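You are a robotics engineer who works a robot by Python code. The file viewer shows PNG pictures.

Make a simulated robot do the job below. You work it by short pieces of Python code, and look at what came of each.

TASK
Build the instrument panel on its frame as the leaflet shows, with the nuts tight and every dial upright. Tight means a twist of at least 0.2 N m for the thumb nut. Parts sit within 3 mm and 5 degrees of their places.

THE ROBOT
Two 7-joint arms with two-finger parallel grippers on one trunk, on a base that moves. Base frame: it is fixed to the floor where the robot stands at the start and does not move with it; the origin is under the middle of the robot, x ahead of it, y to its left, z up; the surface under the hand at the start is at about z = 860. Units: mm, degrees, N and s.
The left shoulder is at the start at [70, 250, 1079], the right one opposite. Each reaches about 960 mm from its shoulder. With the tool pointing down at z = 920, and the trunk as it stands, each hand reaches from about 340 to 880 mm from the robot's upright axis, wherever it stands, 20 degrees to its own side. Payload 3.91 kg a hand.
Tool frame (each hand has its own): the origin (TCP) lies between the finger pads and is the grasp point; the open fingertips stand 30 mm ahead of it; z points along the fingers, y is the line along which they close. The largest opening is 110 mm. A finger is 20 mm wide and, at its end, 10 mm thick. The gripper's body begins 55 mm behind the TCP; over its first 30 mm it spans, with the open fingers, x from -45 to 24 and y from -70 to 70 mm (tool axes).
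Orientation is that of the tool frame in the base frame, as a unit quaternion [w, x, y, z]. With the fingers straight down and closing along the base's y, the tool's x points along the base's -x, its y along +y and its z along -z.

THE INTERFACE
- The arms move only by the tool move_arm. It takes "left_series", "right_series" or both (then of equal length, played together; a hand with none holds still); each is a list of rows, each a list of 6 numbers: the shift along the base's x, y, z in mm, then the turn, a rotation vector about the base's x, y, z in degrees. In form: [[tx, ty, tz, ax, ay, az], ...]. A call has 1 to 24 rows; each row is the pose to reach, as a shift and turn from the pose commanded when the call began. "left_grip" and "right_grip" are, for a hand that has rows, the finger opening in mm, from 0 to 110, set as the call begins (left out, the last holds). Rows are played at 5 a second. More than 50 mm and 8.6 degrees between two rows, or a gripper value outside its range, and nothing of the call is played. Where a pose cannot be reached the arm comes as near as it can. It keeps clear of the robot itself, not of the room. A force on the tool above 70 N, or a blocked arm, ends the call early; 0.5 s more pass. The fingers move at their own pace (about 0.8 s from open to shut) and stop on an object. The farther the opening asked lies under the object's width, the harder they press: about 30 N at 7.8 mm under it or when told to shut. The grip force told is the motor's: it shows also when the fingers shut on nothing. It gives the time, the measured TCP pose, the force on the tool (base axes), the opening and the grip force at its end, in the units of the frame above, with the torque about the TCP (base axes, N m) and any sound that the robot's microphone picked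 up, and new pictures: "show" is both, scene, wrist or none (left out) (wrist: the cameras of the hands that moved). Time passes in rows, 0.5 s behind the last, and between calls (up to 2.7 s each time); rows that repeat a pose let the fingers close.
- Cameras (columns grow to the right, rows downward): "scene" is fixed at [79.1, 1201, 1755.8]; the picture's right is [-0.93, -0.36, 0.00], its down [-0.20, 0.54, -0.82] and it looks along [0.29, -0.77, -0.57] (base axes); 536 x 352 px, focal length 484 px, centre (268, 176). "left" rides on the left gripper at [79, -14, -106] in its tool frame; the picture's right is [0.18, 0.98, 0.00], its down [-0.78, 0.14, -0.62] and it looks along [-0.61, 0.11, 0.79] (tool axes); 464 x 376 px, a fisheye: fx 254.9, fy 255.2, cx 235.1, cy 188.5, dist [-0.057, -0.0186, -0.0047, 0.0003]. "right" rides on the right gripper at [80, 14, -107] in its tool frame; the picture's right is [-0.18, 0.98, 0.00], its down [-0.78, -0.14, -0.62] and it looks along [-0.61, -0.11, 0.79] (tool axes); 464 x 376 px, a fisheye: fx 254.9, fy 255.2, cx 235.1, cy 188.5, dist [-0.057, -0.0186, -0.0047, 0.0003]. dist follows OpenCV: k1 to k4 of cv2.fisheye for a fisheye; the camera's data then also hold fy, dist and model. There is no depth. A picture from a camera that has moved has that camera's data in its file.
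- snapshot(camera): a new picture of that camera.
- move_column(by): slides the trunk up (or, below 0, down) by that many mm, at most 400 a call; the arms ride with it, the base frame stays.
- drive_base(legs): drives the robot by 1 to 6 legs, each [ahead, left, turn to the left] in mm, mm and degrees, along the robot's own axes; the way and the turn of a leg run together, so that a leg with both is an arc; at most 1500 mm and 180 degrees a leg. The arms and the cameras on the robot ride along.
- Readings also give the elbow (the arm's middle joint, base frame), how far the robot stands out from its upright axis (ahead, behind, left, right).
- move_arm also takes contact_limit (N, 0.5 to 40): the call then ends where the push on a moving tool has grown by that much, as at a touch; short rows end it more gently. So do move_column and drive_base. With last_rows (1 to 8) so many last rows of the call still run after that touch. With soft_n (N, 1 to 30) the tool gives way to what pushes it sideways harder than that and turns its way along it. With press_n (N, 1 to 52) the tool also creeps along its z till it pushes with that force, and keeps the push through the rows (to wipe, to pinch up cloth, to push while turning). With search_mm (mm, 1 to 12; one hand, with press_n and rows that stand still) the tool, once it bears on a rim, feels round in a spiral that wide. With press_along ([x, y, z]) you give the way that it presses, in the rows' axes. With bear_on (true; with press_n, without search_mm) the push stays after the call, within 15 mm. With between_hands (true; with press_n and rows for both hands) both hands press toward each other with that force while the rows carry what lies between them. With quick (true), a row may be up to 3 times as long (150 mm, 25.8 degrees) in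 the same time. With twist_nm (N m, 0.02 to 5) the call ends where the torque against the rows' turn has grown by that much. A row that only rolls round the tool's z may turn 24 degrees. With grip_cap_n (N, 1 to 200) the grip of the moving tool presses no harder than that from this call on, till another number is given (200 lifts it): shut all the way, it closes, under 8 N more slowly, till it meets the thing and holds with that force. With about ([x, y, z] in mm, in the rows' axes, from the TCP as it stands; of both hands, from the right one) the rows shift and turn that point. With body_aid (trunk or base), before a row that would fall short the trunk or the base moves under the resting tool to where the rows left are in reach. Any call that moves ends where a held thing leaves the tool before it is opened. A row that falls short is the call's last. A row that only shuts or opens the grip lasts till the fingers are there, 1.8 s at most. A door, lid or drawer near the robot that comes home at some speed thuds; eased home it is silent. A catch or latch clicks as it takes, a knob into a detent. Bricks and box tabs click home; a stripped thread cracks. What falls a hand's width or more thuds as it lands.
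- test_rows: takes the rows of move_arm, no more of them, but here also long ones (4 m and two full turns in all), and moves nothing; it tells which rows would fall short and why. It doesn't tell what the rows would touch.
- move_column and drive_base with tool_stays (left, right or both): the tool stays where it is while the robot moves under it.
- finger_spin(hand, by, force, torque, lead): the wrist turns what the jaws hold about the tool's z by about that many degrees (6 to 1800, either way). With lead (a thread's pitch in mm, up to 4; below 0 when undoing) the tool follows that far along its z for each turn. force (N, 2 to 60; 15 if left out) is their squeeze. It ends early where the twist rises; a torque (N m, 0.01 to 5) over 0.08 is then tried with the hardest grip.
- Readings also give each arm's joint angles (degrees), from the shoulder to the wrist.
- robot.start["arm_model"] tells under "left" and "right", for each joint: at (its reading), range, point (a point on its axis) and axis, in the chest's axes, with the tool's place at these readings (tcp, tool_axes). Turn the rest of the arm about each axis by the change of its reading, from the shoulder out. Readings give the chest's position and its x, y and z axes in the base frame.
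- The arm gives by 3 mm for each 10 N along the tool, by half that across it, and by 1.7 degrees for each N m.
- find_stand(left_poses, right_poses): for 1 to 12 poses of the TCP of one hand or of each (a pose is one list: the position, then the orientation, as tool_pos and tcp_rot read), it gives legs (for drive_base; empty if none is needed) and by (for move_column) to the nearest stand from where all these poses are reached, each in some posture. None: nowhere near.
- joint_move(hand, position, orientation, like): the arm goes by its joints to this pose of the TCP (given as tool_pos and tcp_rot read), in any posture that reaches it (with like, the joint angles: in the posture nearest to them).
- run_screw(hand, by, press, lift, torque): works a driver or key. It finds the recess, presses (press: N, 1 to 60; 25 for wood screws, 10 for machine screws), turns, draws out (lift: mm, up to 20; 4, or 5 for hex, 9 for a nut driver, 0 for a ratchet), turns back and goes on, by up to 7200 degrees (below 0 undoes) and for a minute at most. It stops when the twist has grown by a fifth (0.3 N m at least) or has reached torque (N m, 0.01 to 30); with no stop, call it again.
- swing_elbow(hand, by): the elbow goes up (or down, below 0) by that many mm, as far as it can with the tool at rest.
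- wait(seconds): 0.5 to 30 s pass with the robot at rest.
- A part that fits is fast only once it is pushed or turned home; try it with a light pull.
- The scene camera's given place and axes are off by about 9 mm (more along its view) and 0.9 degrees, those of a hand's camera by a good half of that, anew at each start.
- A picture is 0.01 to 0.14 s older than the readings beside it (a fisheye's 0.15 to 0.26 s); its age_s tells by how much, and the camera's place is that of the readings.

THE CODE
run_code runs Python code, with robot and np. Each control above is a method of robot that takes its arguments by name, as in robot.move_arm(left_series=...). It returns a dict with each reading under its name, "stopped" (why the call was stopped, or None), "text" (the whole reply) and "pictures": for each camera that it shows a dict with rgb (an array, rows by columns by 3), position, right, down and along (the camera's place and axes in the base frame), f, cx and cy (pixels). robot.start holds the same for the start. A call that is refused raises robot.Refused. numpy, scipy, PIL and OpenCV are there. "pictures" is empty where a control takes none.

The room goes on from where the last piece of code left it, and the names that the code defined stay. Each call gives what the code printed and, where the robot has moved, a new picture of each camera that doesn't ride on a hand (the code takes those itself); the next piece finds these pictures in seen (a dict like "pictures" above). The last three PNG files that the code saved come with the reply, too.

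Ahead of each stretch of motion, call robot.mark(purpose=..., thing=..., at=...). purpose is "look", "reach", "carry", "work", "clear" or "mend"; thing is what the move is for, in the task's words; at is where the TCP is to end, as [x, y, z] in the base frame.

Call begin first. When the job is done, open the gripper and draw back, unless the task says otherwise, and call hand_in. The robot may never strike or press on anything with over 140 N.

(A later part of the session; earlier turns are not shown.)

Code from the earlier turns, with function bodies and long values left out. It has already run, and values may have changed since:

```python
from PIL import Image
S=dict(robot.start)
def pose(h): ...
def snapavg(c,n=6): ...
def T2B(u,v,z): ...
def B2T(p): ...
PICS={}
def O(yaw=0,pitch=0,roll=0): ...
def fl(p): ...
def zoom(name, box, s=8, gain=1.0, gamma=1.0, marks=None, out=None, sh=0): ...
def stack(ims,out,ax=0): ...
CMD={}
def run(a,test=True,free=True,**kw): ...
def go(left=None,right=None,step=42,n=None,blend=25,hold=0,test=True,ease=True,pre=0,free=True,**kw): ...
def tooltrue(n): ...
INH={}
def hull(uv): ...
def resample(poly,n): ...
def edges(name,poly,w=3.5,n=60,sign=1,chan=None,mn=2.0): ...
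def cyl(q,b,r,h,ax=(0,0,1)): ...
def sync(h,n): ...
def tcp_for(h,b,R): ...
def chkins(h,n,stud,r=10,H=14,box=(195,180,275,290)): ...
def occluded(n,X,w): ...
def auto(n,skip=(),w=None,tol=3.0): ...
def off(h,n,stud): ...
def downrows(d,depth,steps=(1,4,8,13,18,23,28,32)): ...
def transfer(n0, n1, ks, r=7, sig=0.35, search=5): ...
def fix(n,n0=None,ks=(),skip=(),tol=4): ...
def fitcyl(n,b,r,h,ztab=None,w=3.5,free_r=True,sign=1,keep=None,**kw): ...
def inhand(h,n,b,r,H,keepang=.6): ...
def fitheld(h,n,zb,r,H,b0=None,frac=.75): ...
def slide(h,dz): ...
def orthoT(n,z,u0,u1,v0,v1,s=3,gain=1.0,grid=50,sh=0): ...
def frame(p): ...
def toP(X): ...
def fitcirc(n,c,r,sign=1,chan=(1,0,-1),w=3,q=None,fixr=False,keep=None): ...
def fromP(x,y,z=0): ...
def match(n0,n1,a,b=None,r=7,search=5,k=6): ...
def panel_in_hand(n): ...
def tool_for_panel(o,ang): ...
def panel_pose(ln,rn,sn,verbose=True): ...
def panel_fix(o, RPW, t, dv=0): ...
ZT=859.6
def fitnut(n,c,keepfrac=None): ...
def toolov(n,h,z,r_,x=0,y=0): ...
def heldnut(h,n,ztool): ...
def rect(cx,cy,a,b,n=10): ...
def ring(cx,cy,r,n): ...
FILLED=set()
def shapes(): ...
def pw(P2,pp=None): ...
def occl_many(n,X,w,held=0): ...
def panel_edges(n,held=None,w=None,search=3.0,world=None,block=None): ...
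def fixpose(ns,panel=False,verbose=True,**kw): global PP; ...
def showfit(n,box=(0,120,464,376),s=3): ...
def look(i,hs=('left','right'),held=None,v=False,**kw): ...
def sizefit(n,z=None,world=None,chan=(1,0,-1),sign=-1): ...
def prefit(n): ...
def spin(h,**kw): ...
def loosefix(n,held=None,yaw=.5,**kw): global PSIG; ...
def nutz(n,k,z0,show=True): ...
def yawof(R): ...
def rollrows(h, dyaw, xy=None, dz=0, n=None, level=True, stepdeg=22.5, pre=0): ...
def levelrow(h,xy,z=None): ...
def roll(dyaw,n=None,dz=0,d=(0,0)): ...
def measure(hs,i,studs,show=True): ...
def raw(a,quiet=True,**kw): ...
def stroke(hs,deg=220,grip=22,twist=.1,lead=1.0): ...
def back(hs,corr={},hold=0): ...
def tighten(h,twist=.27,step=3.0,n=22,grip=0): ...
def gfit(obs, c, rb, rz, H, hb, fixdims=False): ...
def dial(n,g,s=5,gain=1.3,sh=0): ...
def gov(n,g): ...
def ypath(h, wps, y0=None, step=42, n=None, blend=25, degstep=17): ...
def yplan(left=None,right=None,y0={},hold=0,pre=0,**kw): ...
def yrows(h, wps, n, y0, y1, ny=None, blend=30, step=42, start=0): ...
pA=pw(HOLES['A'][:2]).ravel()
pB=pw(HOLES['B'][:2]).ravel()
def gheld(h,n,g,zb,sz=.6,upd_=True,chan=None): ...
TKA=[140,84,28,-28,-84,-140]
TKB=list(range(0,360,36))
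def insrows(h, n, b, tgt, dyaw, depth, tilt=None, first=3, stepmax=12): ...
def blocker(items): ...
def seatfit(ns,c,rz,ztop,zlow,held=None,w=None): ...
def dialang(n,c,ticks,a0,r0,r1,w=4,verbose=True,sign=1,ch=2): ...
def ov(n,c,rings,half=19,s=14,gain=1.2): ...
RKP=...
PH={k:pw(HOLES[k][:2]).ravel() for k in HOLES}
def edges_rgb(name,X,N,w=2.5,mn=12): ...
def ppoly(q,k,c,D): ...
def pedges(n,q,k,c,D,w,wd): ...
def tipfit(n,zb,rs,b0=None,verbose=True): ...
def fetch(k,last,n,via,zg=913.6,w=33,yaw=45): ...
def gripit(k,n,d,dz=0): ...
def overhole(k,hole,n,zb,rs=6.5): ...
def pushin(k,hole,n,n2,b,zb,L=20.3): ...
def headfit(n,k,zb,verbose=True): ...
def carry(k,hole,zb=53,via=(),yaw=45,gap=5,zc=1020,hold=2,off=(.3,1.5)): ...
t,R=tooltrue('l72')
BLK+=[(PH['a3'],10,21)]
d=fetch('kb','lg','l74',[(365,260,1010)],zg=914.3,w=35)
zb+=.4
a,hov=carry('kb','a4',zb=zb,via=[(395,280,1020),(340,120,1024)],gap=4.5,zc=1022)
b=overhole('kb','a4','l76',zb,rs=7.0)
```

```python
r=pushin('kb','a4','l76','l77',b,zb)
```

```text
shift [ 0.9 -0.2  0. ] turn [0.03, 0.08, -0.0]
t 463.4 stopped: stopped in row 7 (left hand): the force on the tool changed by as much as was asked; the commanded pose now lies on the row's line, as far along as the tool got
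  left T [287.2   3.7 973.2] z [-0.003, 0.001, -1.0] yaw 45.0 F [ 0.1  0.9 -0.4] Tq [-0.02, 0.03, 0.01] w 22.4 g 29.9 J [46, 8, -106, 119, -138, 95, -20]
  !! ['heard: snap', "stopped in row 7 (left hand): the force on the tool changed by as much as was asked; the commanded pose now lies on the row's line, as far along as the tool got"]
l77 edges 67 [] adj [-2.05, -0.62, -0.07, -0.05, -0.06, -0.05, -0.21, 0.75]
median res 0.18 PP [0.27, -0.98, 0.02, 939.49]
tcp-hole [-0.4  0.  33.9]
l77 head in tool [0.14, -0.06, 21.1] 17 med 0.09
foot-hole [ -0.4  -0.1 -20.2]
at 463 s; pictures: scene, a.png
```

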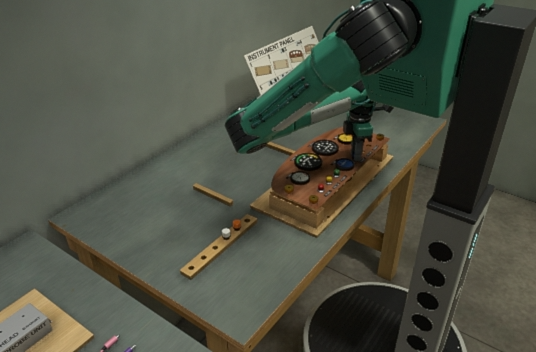

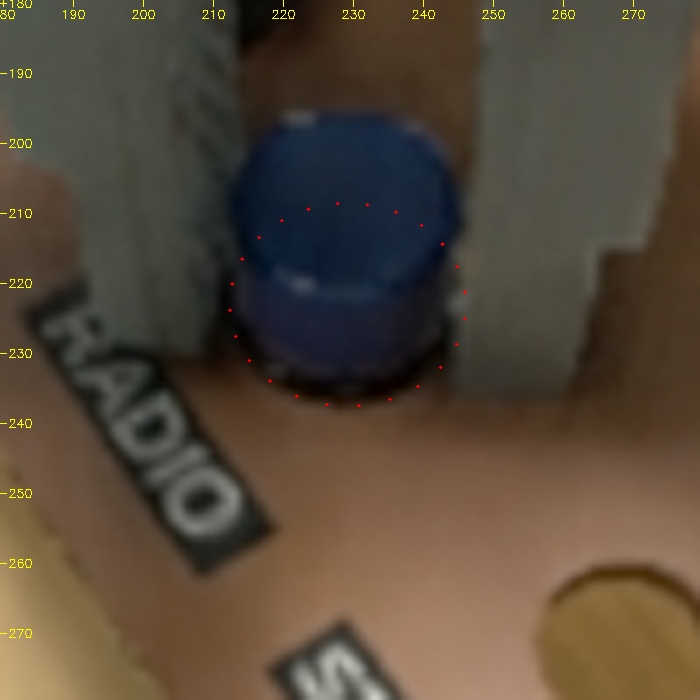

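```python
FILLED.add('a4'); BLK+=[(PH['a4'],11.5,18)]
d=fetch('kw','kb','l78',[(375,270,1010)],zg=914.3,w=35)
stack([ov('l78',RKP['kw'],[(10.2,897.6),(11.5,882)],45,8)],'a.png',1)
```

```text
15 [[288.0, 5.0, 999.0], [300.0, 40.0, 1012.0], [313.0, 81.0, 1011.0], [326.0, 122.0, 1011.0], [340.0, 162.0, 1011.0], [353.0, 203.0, 1011.0], [366.0, 244.0, 1010.0], [379.0, 284.0, 1007.0], [391.0, 324.0, 997.0], [402.0, 364.0, 988.0], [414.0, 404.0, 978.0], [425.0, 444.0, 969.0], [430.0, 461.0, 934.0], [430.0, 461.0, 914.0], [430.0, 461.0, 914.0]]
t 468.0 stopped: None
  left T [429.8 461.4 914.1] z [-0.004, -0.0, -1.0] yaw 45.0 F [0.7 0.4 0.2] Tq [0.0, -0.01, 0.02] w 35.3 g 0.1 J [58, 72, -110, 114, -126, 51, -78]
    left meas-cmd [-0.3  0.1 -0.2] [-0.02, 0.26, 0.02]
l78 head in tool [1.99, -0.84, 20.16] 30 med 0.29
part-tcp [ -0.9  -2.  -53.2] part [429.7 460.2 859.6] known [430.2 461.3 897. ]
at 468 s; pictures: scene, a.png
```

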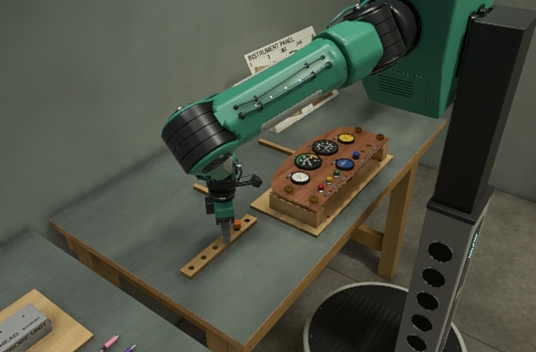

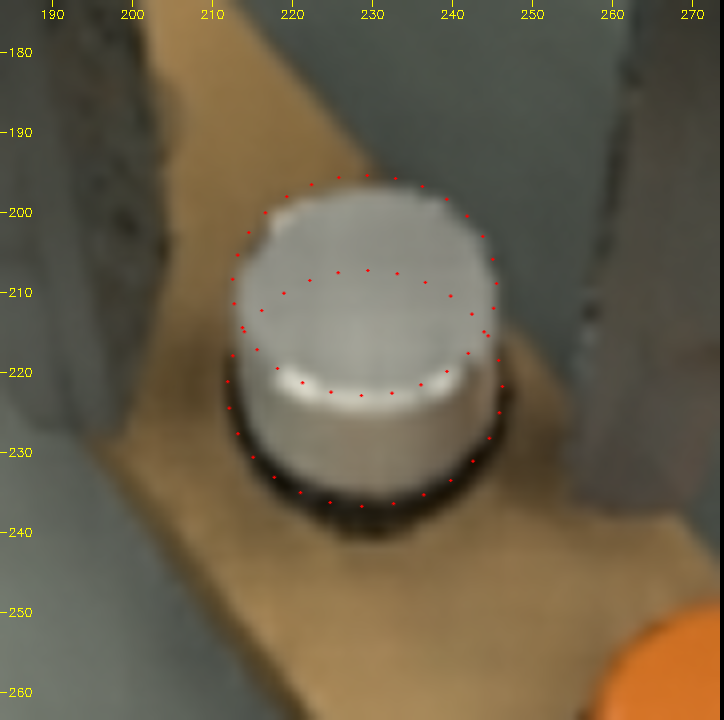

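```python
z78=S['left_tool_pos'][2] if 'left_tool_pos' in S else pose('left')[0][2]
zb=gripit('kw','l79',d*.7,0)
assert 19<S['left_width']<25
zb=(zb+pose('left')[0][2]-ZT+CMD['left'][0][2]-ZT)/3+.1; print(zb)
a,hov=carry('kw','a5',zb=zb,via=[(400,320,1016),(340,80,1024)],gap=4.8,zc=1022,off=(.8,.5))
robot.mark(purpose='carry',thing='white knob',at=fl(np.r_[PH['a5'][:2],974]))
r=run(a); b=overhole('kw','a5','l80',zb,rs=7.0)
```

```text
t 468.8 stopped: None
  left T [431.4 459.9 913.9] z [-0.004, -0.0, -1.0] yaw 45.0 F [-0.3  0.3 -0.1] Tq [0.02, 0.01, 0.02] w 22.2 g 30.0 J [58, 72, -110, 114, -126, 51, -78]
l79 head in tool [0.45, -0.08, 20.65] 17 med 0.19
zb 53.7
54.29814080971272
18 [[429.0, 460.0, 923.0], [429.0, 460.0, 940.0], [426.0, 445.0, 977.0], [418.0, 406.0, 990.0], [410.0, 366.0, 1002.0], [401.0, 326.0, 1013.0], [391.0, 285.0, 1017.0], [381.0, 244.0, 1019.0], [371.0, 203.0, 1020.0], [360.0, 162.0, 1021.0], [350.0, 121.0, 1023.0], [339.0, 80.0, 1024.0], [323.0, 41.0, 1023.0], [306.0, 2.0, 1021.0], [289.0, -36.0, 1015.0], [287.0, -41.0, 999.0], [287.0, -41.0, 999.0], [287.0, -41.0, 999.0]]
t 473.6 stopped: None
  left T [288.8 -41.5 998.1] z [0.0, 0.0, -1.0] yaw 45.0 F [-0.3 -0.6 -0.2] Tq [-0.02, 0.01, -0.04] w 22.2 g 29.6 J [49, 0, -104, 116, -133, 96, -17]
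    left meas-cmd [ 1.6 -0.6 -0.5] [0.0, -0.0, 0.02]
l80 edges 58 [] adj [-1.33, -1.2, 0.65, -0.14, -0.1, -0.11, -0.22, 0.0]
median res 0.20 PP [0.27, -0.98, 0.02, 939.49]
l80 head in tool [0.05, -0.21, 21.3] 17 med 0.23
l80 tip in tool [1.12, 0.11, 54.3] 19 med 0.08
tcp-hole [ 0.3 -1.3 60.2] tilt [ 0.1 -0.1] tip-hole [-0.5 -2.1  5.9] head-hole [ 0.4 -1.5  5.9]
at 474 s; pictures: scene, a.png
```

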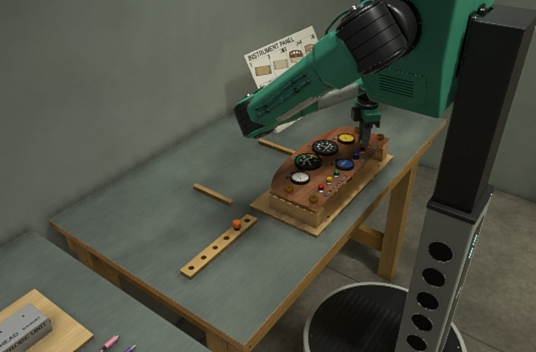

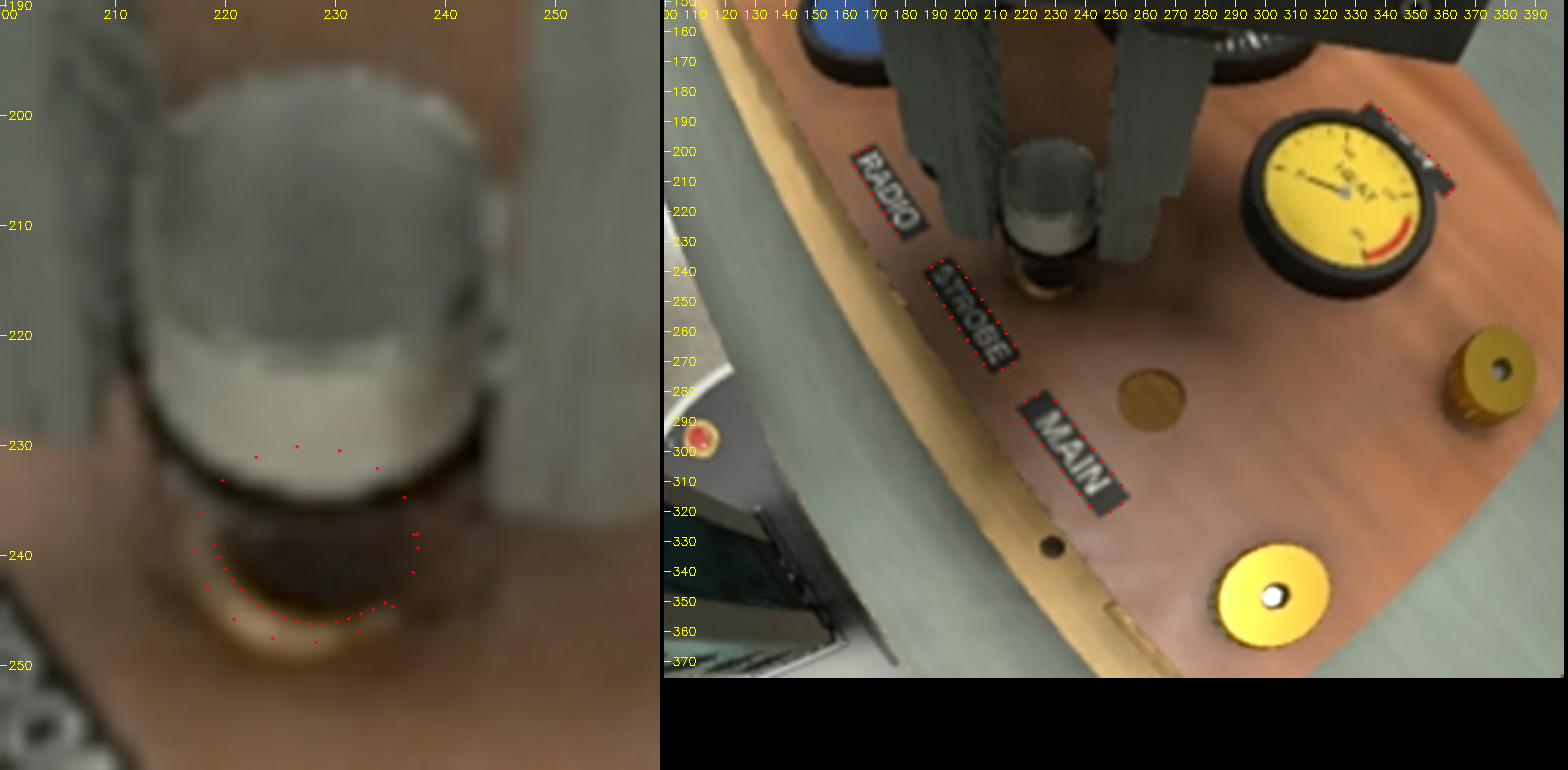

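```python
INH['left']=(INH['left'][0]-[.3,0,0],INH['left'][1])
r=pushin('kw','a5','l80','l81',b,zb)
```

```text
shift [0.3 1.8 0. ] turn [0.06, 0.02, 0.0]
t 475.9 stopped: stopped in row 7 (left hand): the force on the tool changed by as much as was asked; the commanded pose now lies on the row's line, as far along as the tool got
  left T [287.2 -39.7 972.4] z [0.0, 0.0, -1.0] yaw 45.0 F [ 0.2  0.5 -0.5] Tq [-0.04, -0.01, -0.02] w 22.2 g 30.4 J [48, 1, -106, 113, -135, 93, -18]
  !! ['heard: snap', "stopped in row 7 (left hand): the force on the tool changed by as much as was asked; the commanded pose now lies on the row's line, as far along as the tool got"]
l81 edges 45 [] adj [-1.03, -1.05, -0.26, -0.07, -0.05, -0.01, -0.18, 0.0]
median res 0.14 PP [0.27, -0.98, 0.02, 939.49]
tcp-hole [ 0.3  0.2 33.6]
l81 head in tool [0.14, -0.1, 21.3] 17 med 0.21
foot-hole [  0.2  -0.  -20.7]
at 476 s; pictures: scene, a.png
```

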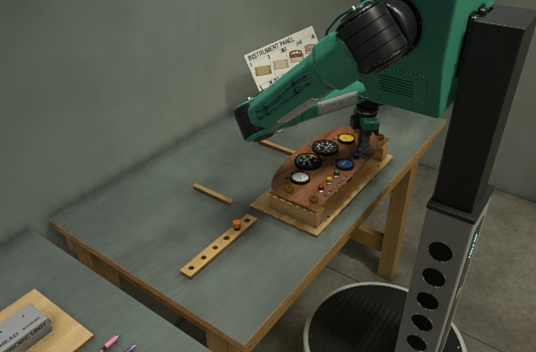

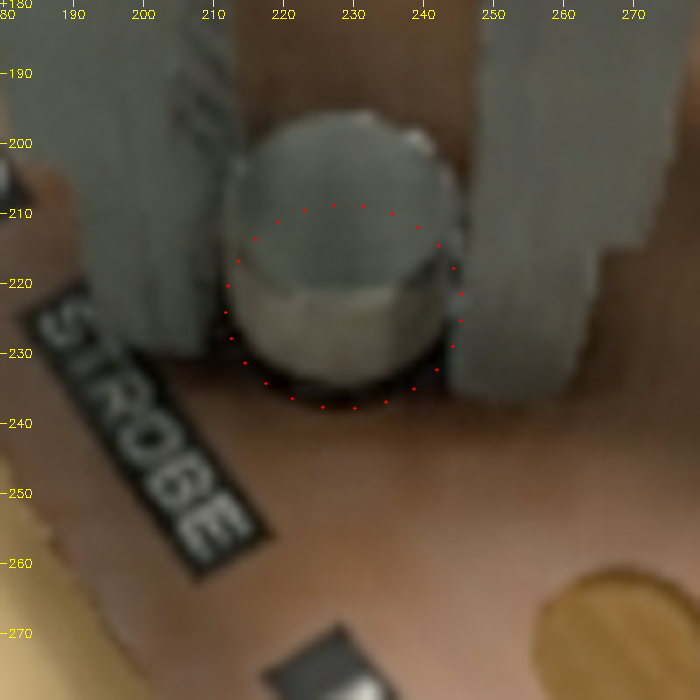

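```python
FILLED.add('a5'); BLK+=[(PH['a5'],11.5,18)]
RKP['ko']=RKP['ko']+T2B(-.4,-1.0,0)
d=fetch('ko','kw','l82',[(382,270,1010)],zg=914.3,w=35)
stack([ov('l82',RKP['ko'],[(10.2,897.6),(11.5,882)],45,8)],'a.png',1)
```

```text
15 [[288.0, -38.0, 999.0], [299.0, -2.0, 1012.0], [311.0, 39.0, 1011.0], [324.0, 79.0, 1011.0], [336.0, 120.0, 1011.0], [349.0, 161.0, 1011.0], [361.0, 202.0, 1010.0], [374.0, 242.0, 1010.0], [386.0, 283.0, 1006.0], [399.0, 322.0, 994.0], [411.0, 361.0, 982.0], [424.0, 399.0, 969.0], [429.0, 415.0, 933.0], [429.0, 415.0, 914.0], [429.0, 415.0, 914.0]]
t 480.6 stopped: None
  left T [429.7 416.1 914. ] z [-0.001, 0.002, -1.0] yaw 45.0 F [ 0.1  0.  -0.4] Tq [0.01, -0.02, -0.01] w 35.6 g 0.1 J [60, 67, -112, 116, -130, 54, -70]
    left meas-cmd [ 0.5  1.  -0.3] [0.1, 0.06, 0.02]
l82 head in tool [1.32, -0.71, 21.13] 30 med 0.10
part-tcp [ -0.5  -1.3 -54.1] part [429.9 415.9 859.6] known [429.2 415.1 897. ]
at 481 s; pictures: scene, a.png
```

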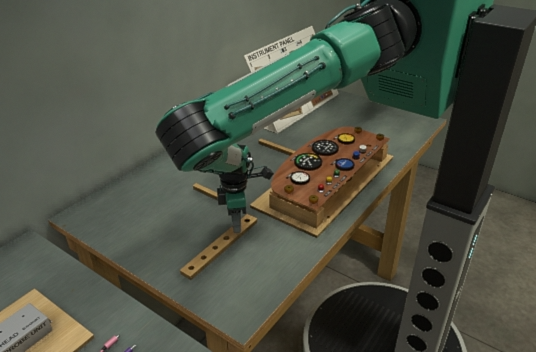

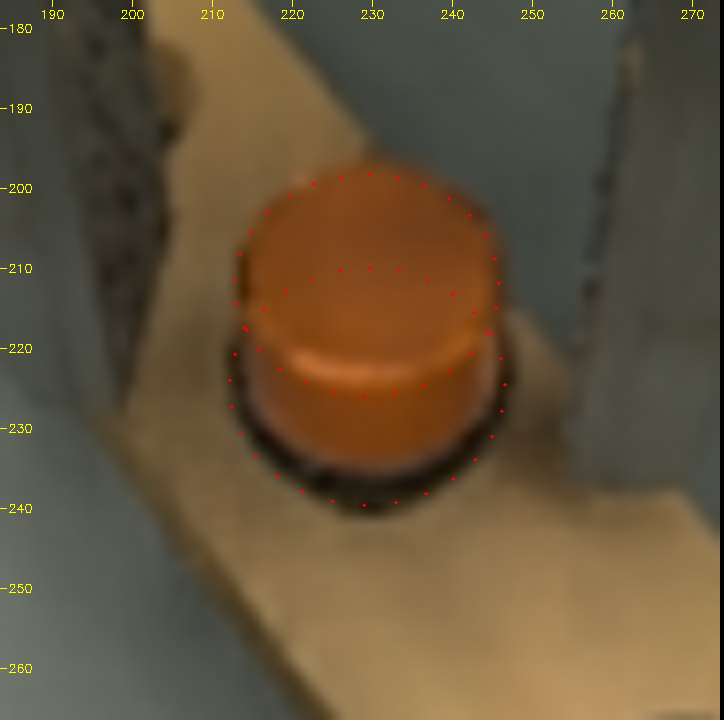

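```python
zb=gripit('ko','l83',d*.8,0)
assert 19<S['left_width']<25
zb=(zb+pose('left')[0][2]-ZT+CMD['left'][0][2]-ZT)/3+.1; print(zb)
a,hov=carry('ko','a6',zb=zb,via=[(400,300,1018),(335,40,1024)],gap=4.6,zc=1022,off=(.6,1.2))
robot.mark(purpose='carry',thing='orange knob',at=fl(np.r_[PH['a6'][:2],974]))
r=run(a); b=overhole('ko','a6','l84',zb,rs=7.2)
```

```text
t 481.2 stopped: None
  left T [430.3 415.1 914.1] z [-0.002, 0.003, -1.0] yaw 45.0 F [ 0.  -1.2  0.5] Tq [0.0, -0.01, 0.02] w 22.6 g 29.8 J [60, 67, -112, 116, -130, 54, -70]
l83 head in tool [1.34, -0.41, 19.82] 17 med 0.21
zb 52.8
54.07780096241437
18 [[429.0, 414.0, 923.0], [429.0, 414.0, 940.0], [425.0, 400.0, 977.0], [416.0, 363.0, 994.0], [406.0, 324.0, 1009.0], [396.0, 284.0, 1018.0], [386.0, 243.0, 1019.0], [376.0, 202.0, 1020.0], [365.0, 161.0, 1021.0], [355.0, 120.0, 1022.0], [345.0, 79.0, 1023.0], [334.0, 38.0, 1024.0], [319.0, -1.0, 1023.0], [304.0, -41.0, 1021.0], [289.0, -79.0, 1015.0], [287.0, -84.0, 998.0], [287.0, -84.0, 998.0], [287.0, -84.0, 998.0]]
t 484.9 stopped: None
  left T [287.3 -83.5 997.1] z [-0.002, 0.003, -1.0] yaw 45.0 F [ 0.1 -0.1  0. ] Tq [0.02, 0.01, -0.02] w 22.6 g 30.2 J [51, -6, -105, 109, -130, 94, -16]
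    left meas-cmd [ 0.7  0.7 -1.1] [0.2, 0.11, 0.02]
l84 edges 50 [] adj [-2.54, -1.89, 0.46, 0.02, 0.01, 0.03, -0.22, 0.0]
median res 0.13 PP [0.27, -0.98, 0.02, 939.49]
l84 head in tool [0.49, 0.2, 21.08] 17 med 0.25
l84 tip in tool [0.6, -0.13, 54.08] 20 med 0.08
tcp-hole [ 0.5 -0.7 57.5] tilt [-0.1  0.2] tip-hole [ 0.1 -1.   3.4] head-hole [-0.  -0.8  3.4]
at 485 s; pictures: scene, a.png
```

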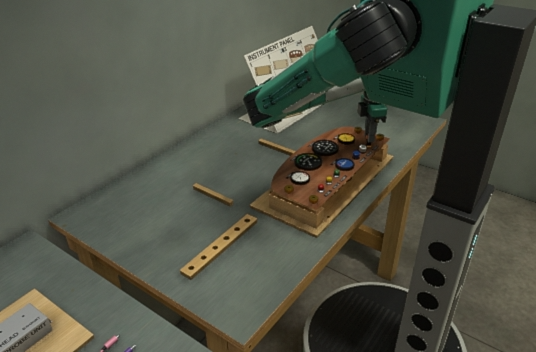

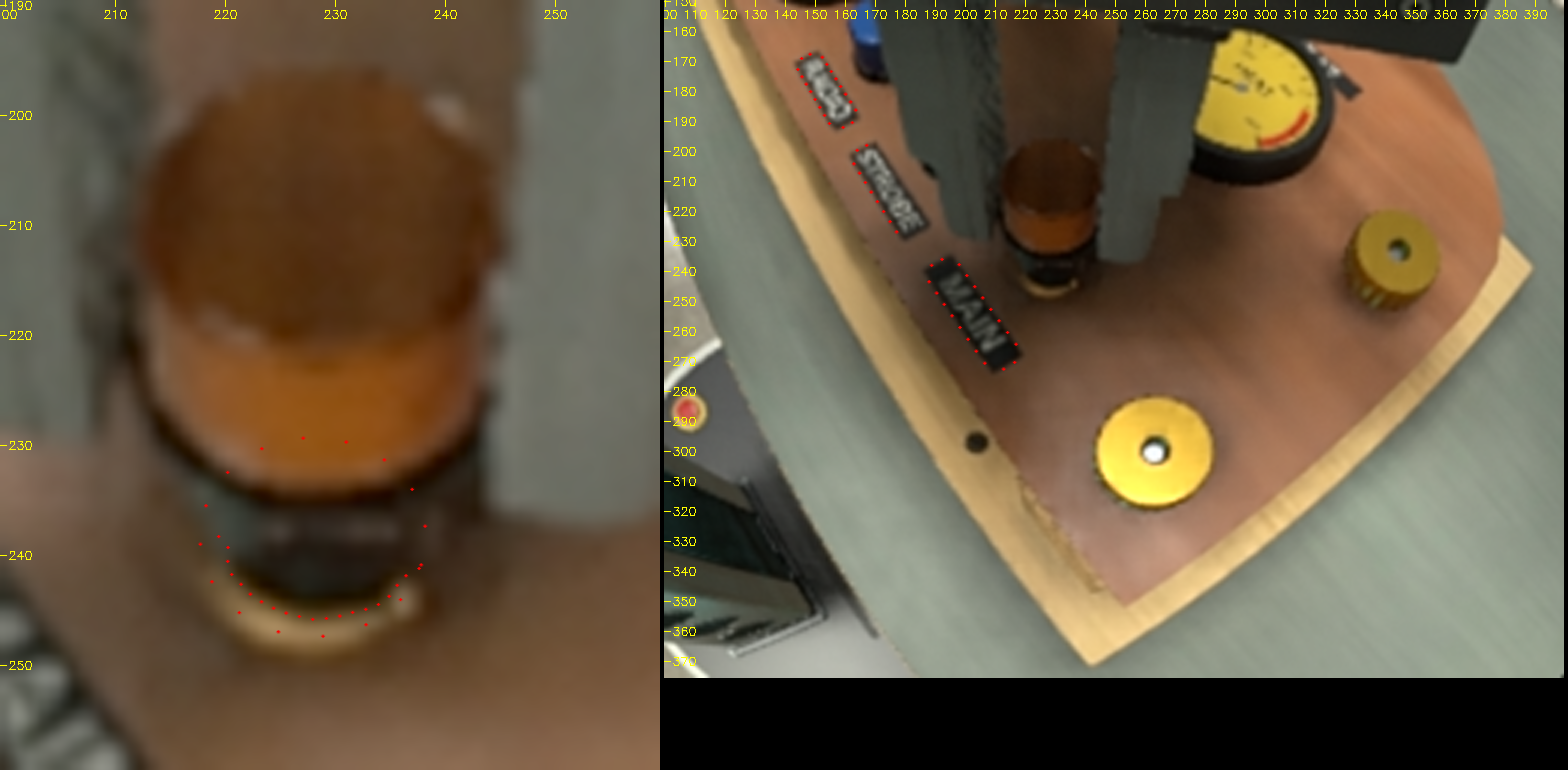

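```python
r=pushin('ko','a6','l84','l85',b,zb)
```

```text
shift [-0.1  1.1  0. ] turn [-0.13, -0.01, 0.0]
t 487.4 stopped: stopped in row 7 (left hand): the force on the tool changed by as much as was asked; the commanded pose now lies on the row's line, as far along as the tool got
  left T [286.2 -84.1 973.4] z [-0.002, 0.003, -1.0] yaw 45.0 F [-1.8 -0.7 -0.6] Tq [-0.01, 0.02, 0.0] w 22.6 g 30.0 J [50, -6, -107, 106, -132, 92, -17]
  !! ['heard: snap', "stopped in row 7 (left hand): the force on the tool changed by as much as was asked; the commanded pose now lies on the row's line, as far along as the tool got"]
l85 edges 32 [] adj [-0.81, -2.03, -0.51, -0.01, 0.0, -0.03, -0.19, 0.0]
median res 0.15 PP [0.27, -0.98, 0.02, 939.49]
tcp-hole [-0.1 -0.2 33.9]
l85 head in tool [0.58, 0.24, 21.08] 15 med 0.15
foot-hole [ -0.7  -0.4 -20.2]
at 487 s; pictures: scene, a.png
```

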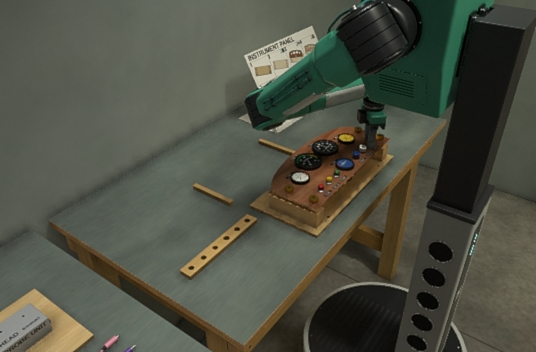

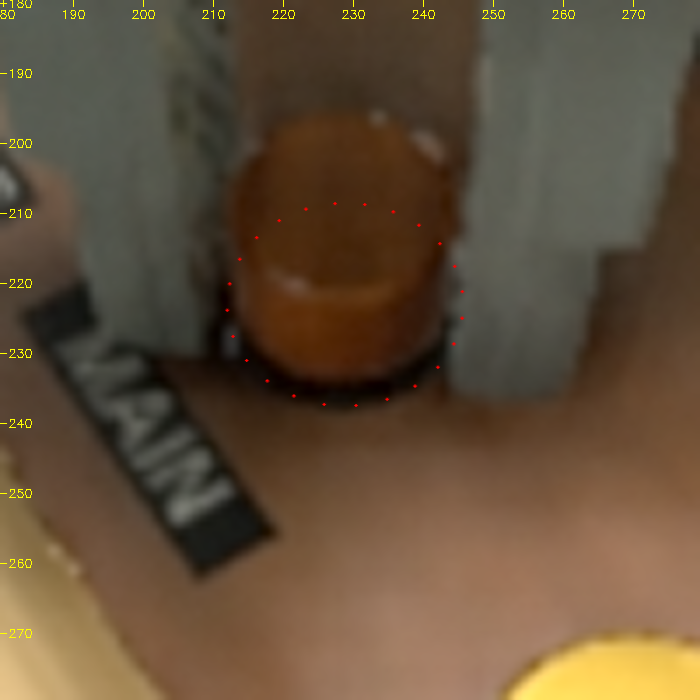

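```python
FILLED.add('a6')
end=T2B(440,400,1100)
robot.mark(purpose='clear',thing='orange knob',at=fl(end))
r=raw(dict(left_series=[[0.]*6]),quiet=True,left_grip=38)
p0=pose('left')[0]; CMD['left']=(p0,O(45))
r=go(left=[(p0+[0,0,65],O(45)),(T2B(380,150,1085),O(5)),(end,O(-40))],step=46,blend=30,hold=1)
PICS['l86']=snapavg('left'); PICS['r86']=snapavg('right'); PICS['s86']=snapavg('scene',10)
stack([zoom('l86',(0,0,464,376),2,1.1,.9),zoom('r86',(0,0,464,376),2,1.3,.9)],'a.png',1)
Image.fromarray(zoom('s86',(235,105,405,245),7,1.2,.9,sh=.8)).save('b.png')
```

```text
t 492.6 stopped: None
  left T [ 439.9  401.8 1100.9] z [0.0, 0.0, -1.0] yaw -40.2 F [-0.6  0.8  0.7] Tq [-0.01, -0.01, -0.03] w 38.5 g 0.1 J [86, 77, -113, 135, -110, 72, -159]
    left meas-cmd [-0.1  1.8  0.9] [0.0, 0.0, -0.18]
at 493 s; pictures: scene, a.png, b.png
```

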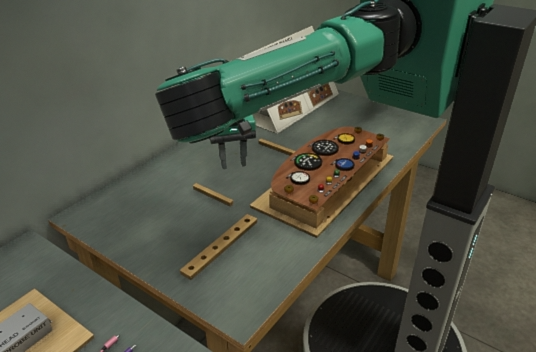

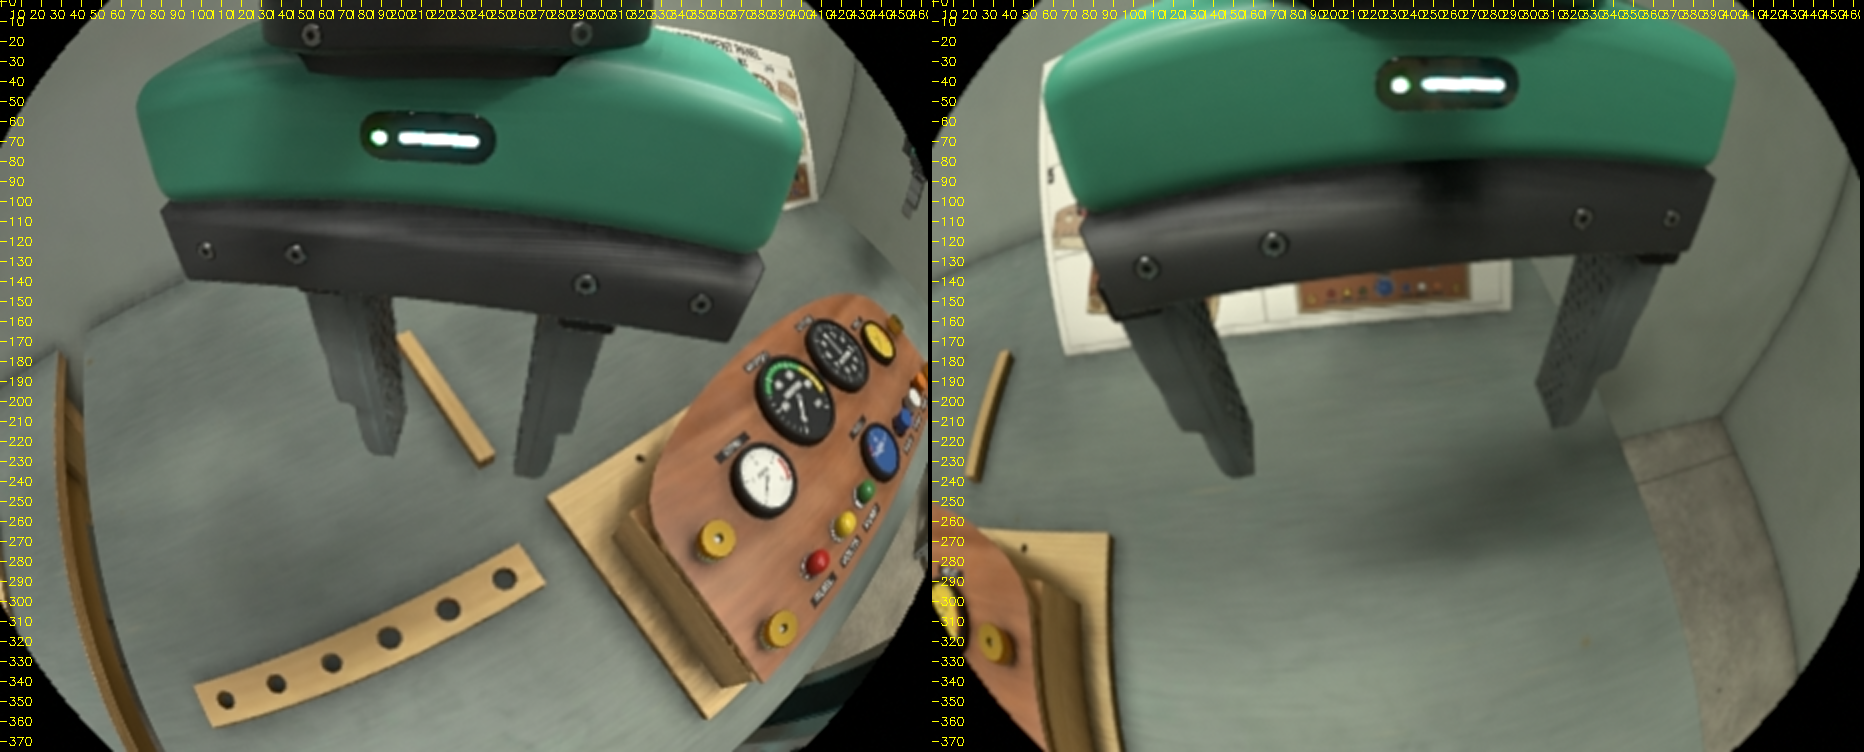

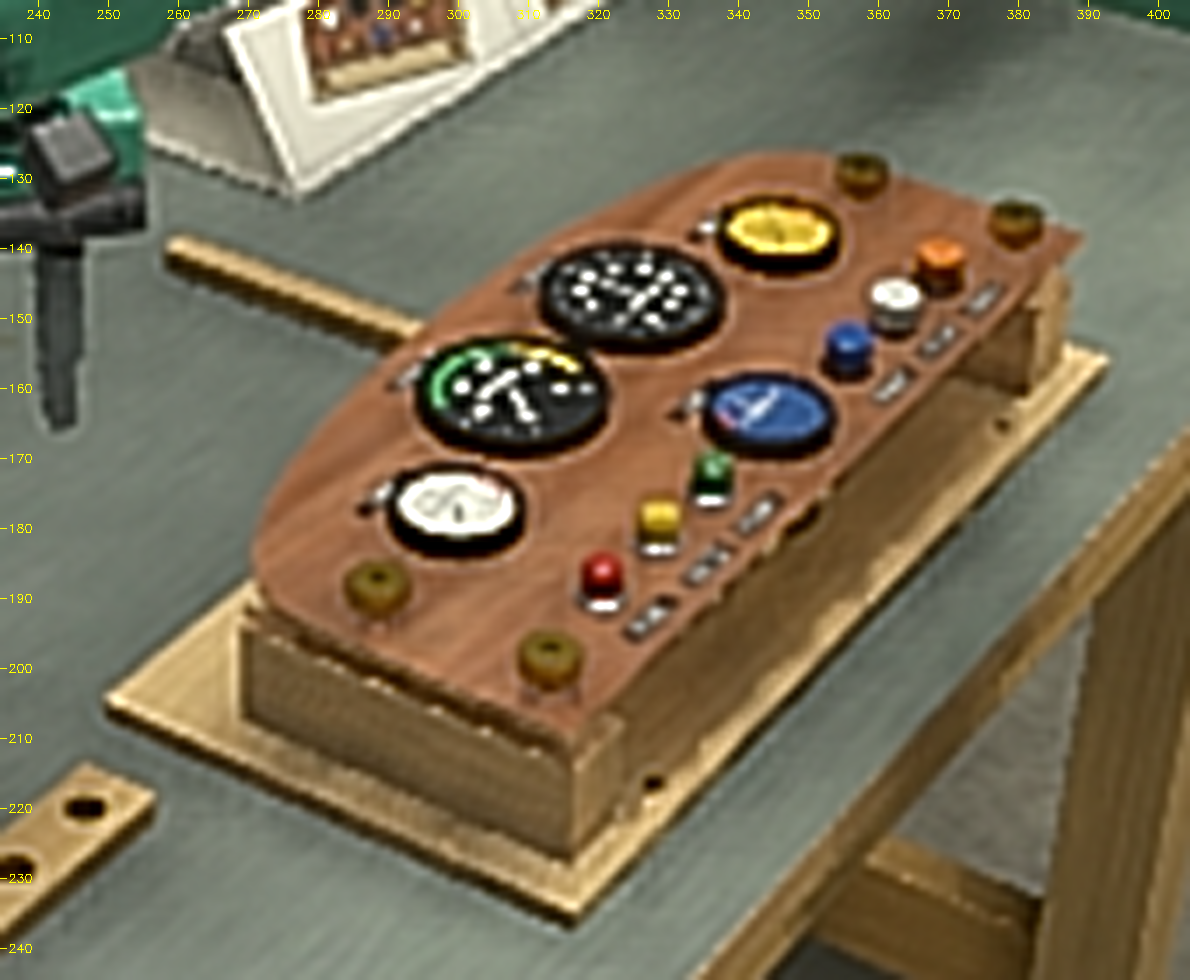

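```python
loosefix('l86',held=0,block=blocker(BLK+[(PH['a6'],11.5,18)]))
dialang('l86',pA+[0,0,9],TKA,0,28,32); dialang('l86',pB+[0,0,9],TKB,0,28,32)
Image.fromarray(orthoT('l86',948.5,240,460,-180,300,3,1.15,0,.8)).save('a.png')
stack([zoom('r46',(0,110,130,230),6,1.6,.85,sh=.6),zoom('r86',(170,120,290,170),7,1.6,.85,sh=.6)],'b.png',1)
print(S['left_width'],S['right_width'],B2T(S['left_force']),B2T(S['right_force']))
```

```text
l86 edges 118 [] adj [-0.34, 0.17, 3.41, -0.04, 0.12, 0.03, -0.23, 0.0]
median res 0.25 PP [0.27, -0.98, 0.02, 939.49]
l86 ticks [-1.5, -2.7, -0.9, 0.2, 2.2, -0.9] up -0.64 ecc [0.28, -0.93]
l86 ticks [0.1, -1.6, -2.0, -0.9, -1.3, -0.5, -0.5, 2.3, 2.6, 0.5] up -0.13 ecc [0.1, -0.96]
38.5 96.2 [-0.6  0.8  0.7] [ 0.3 -0.4  1. ]
at 493 s; pictures: a.png, b.png
```

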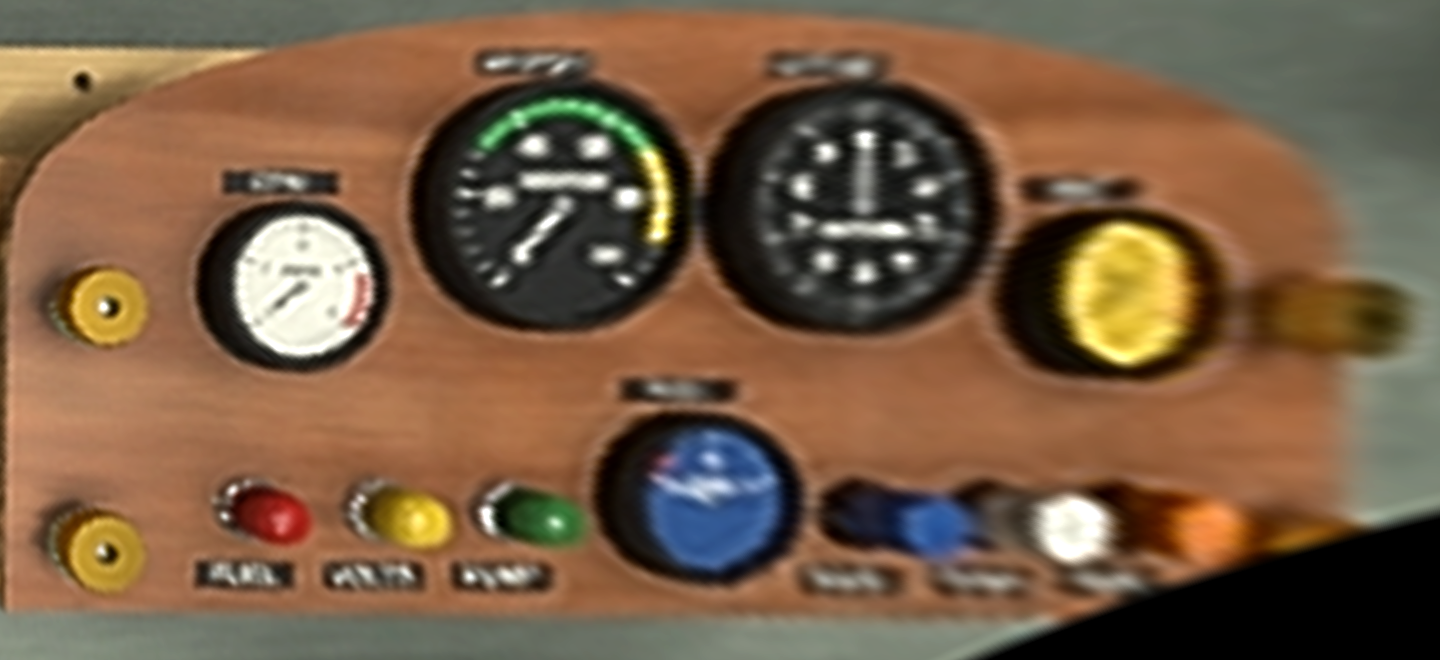

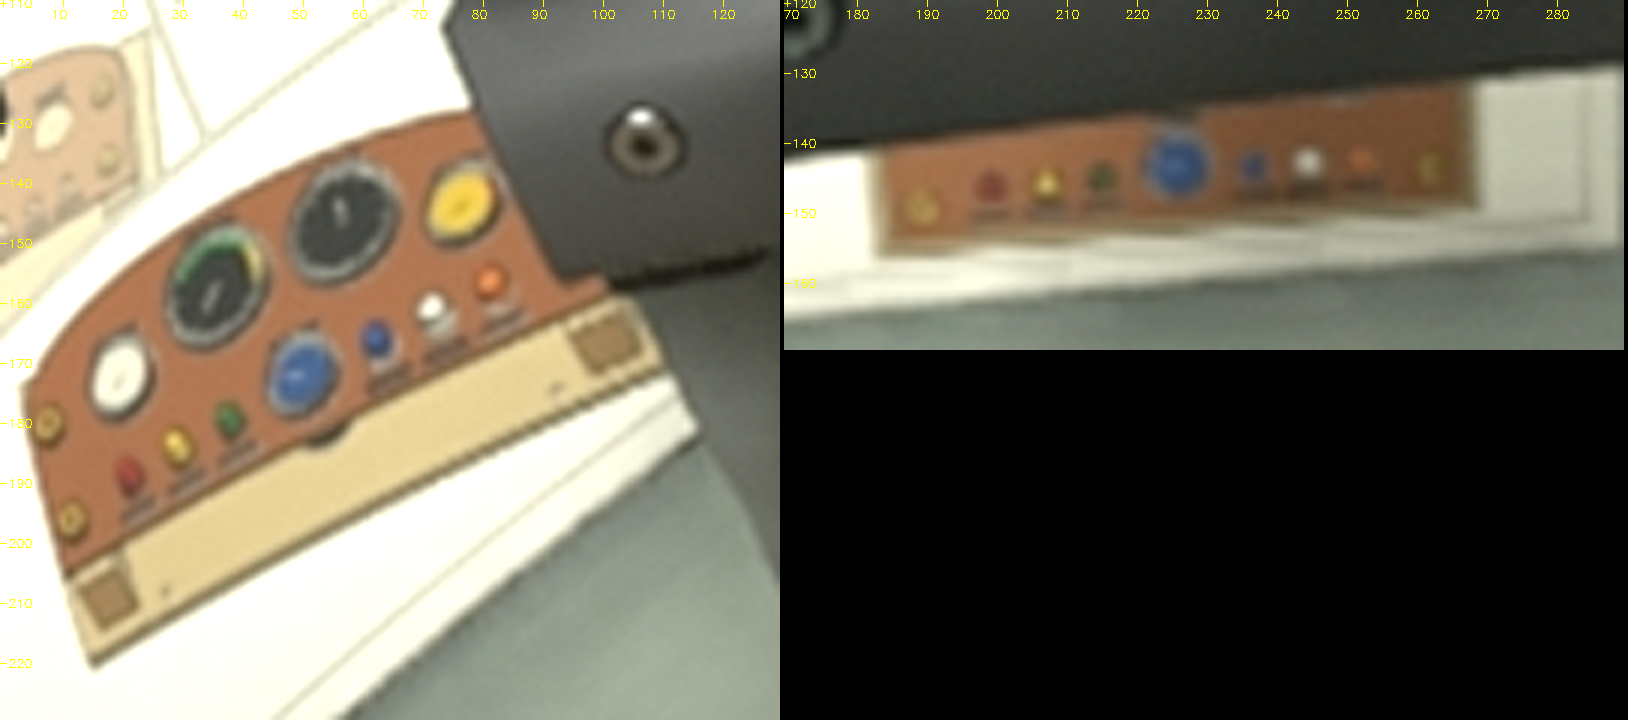

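Request:
hand_in()

```text
Handed in.
```

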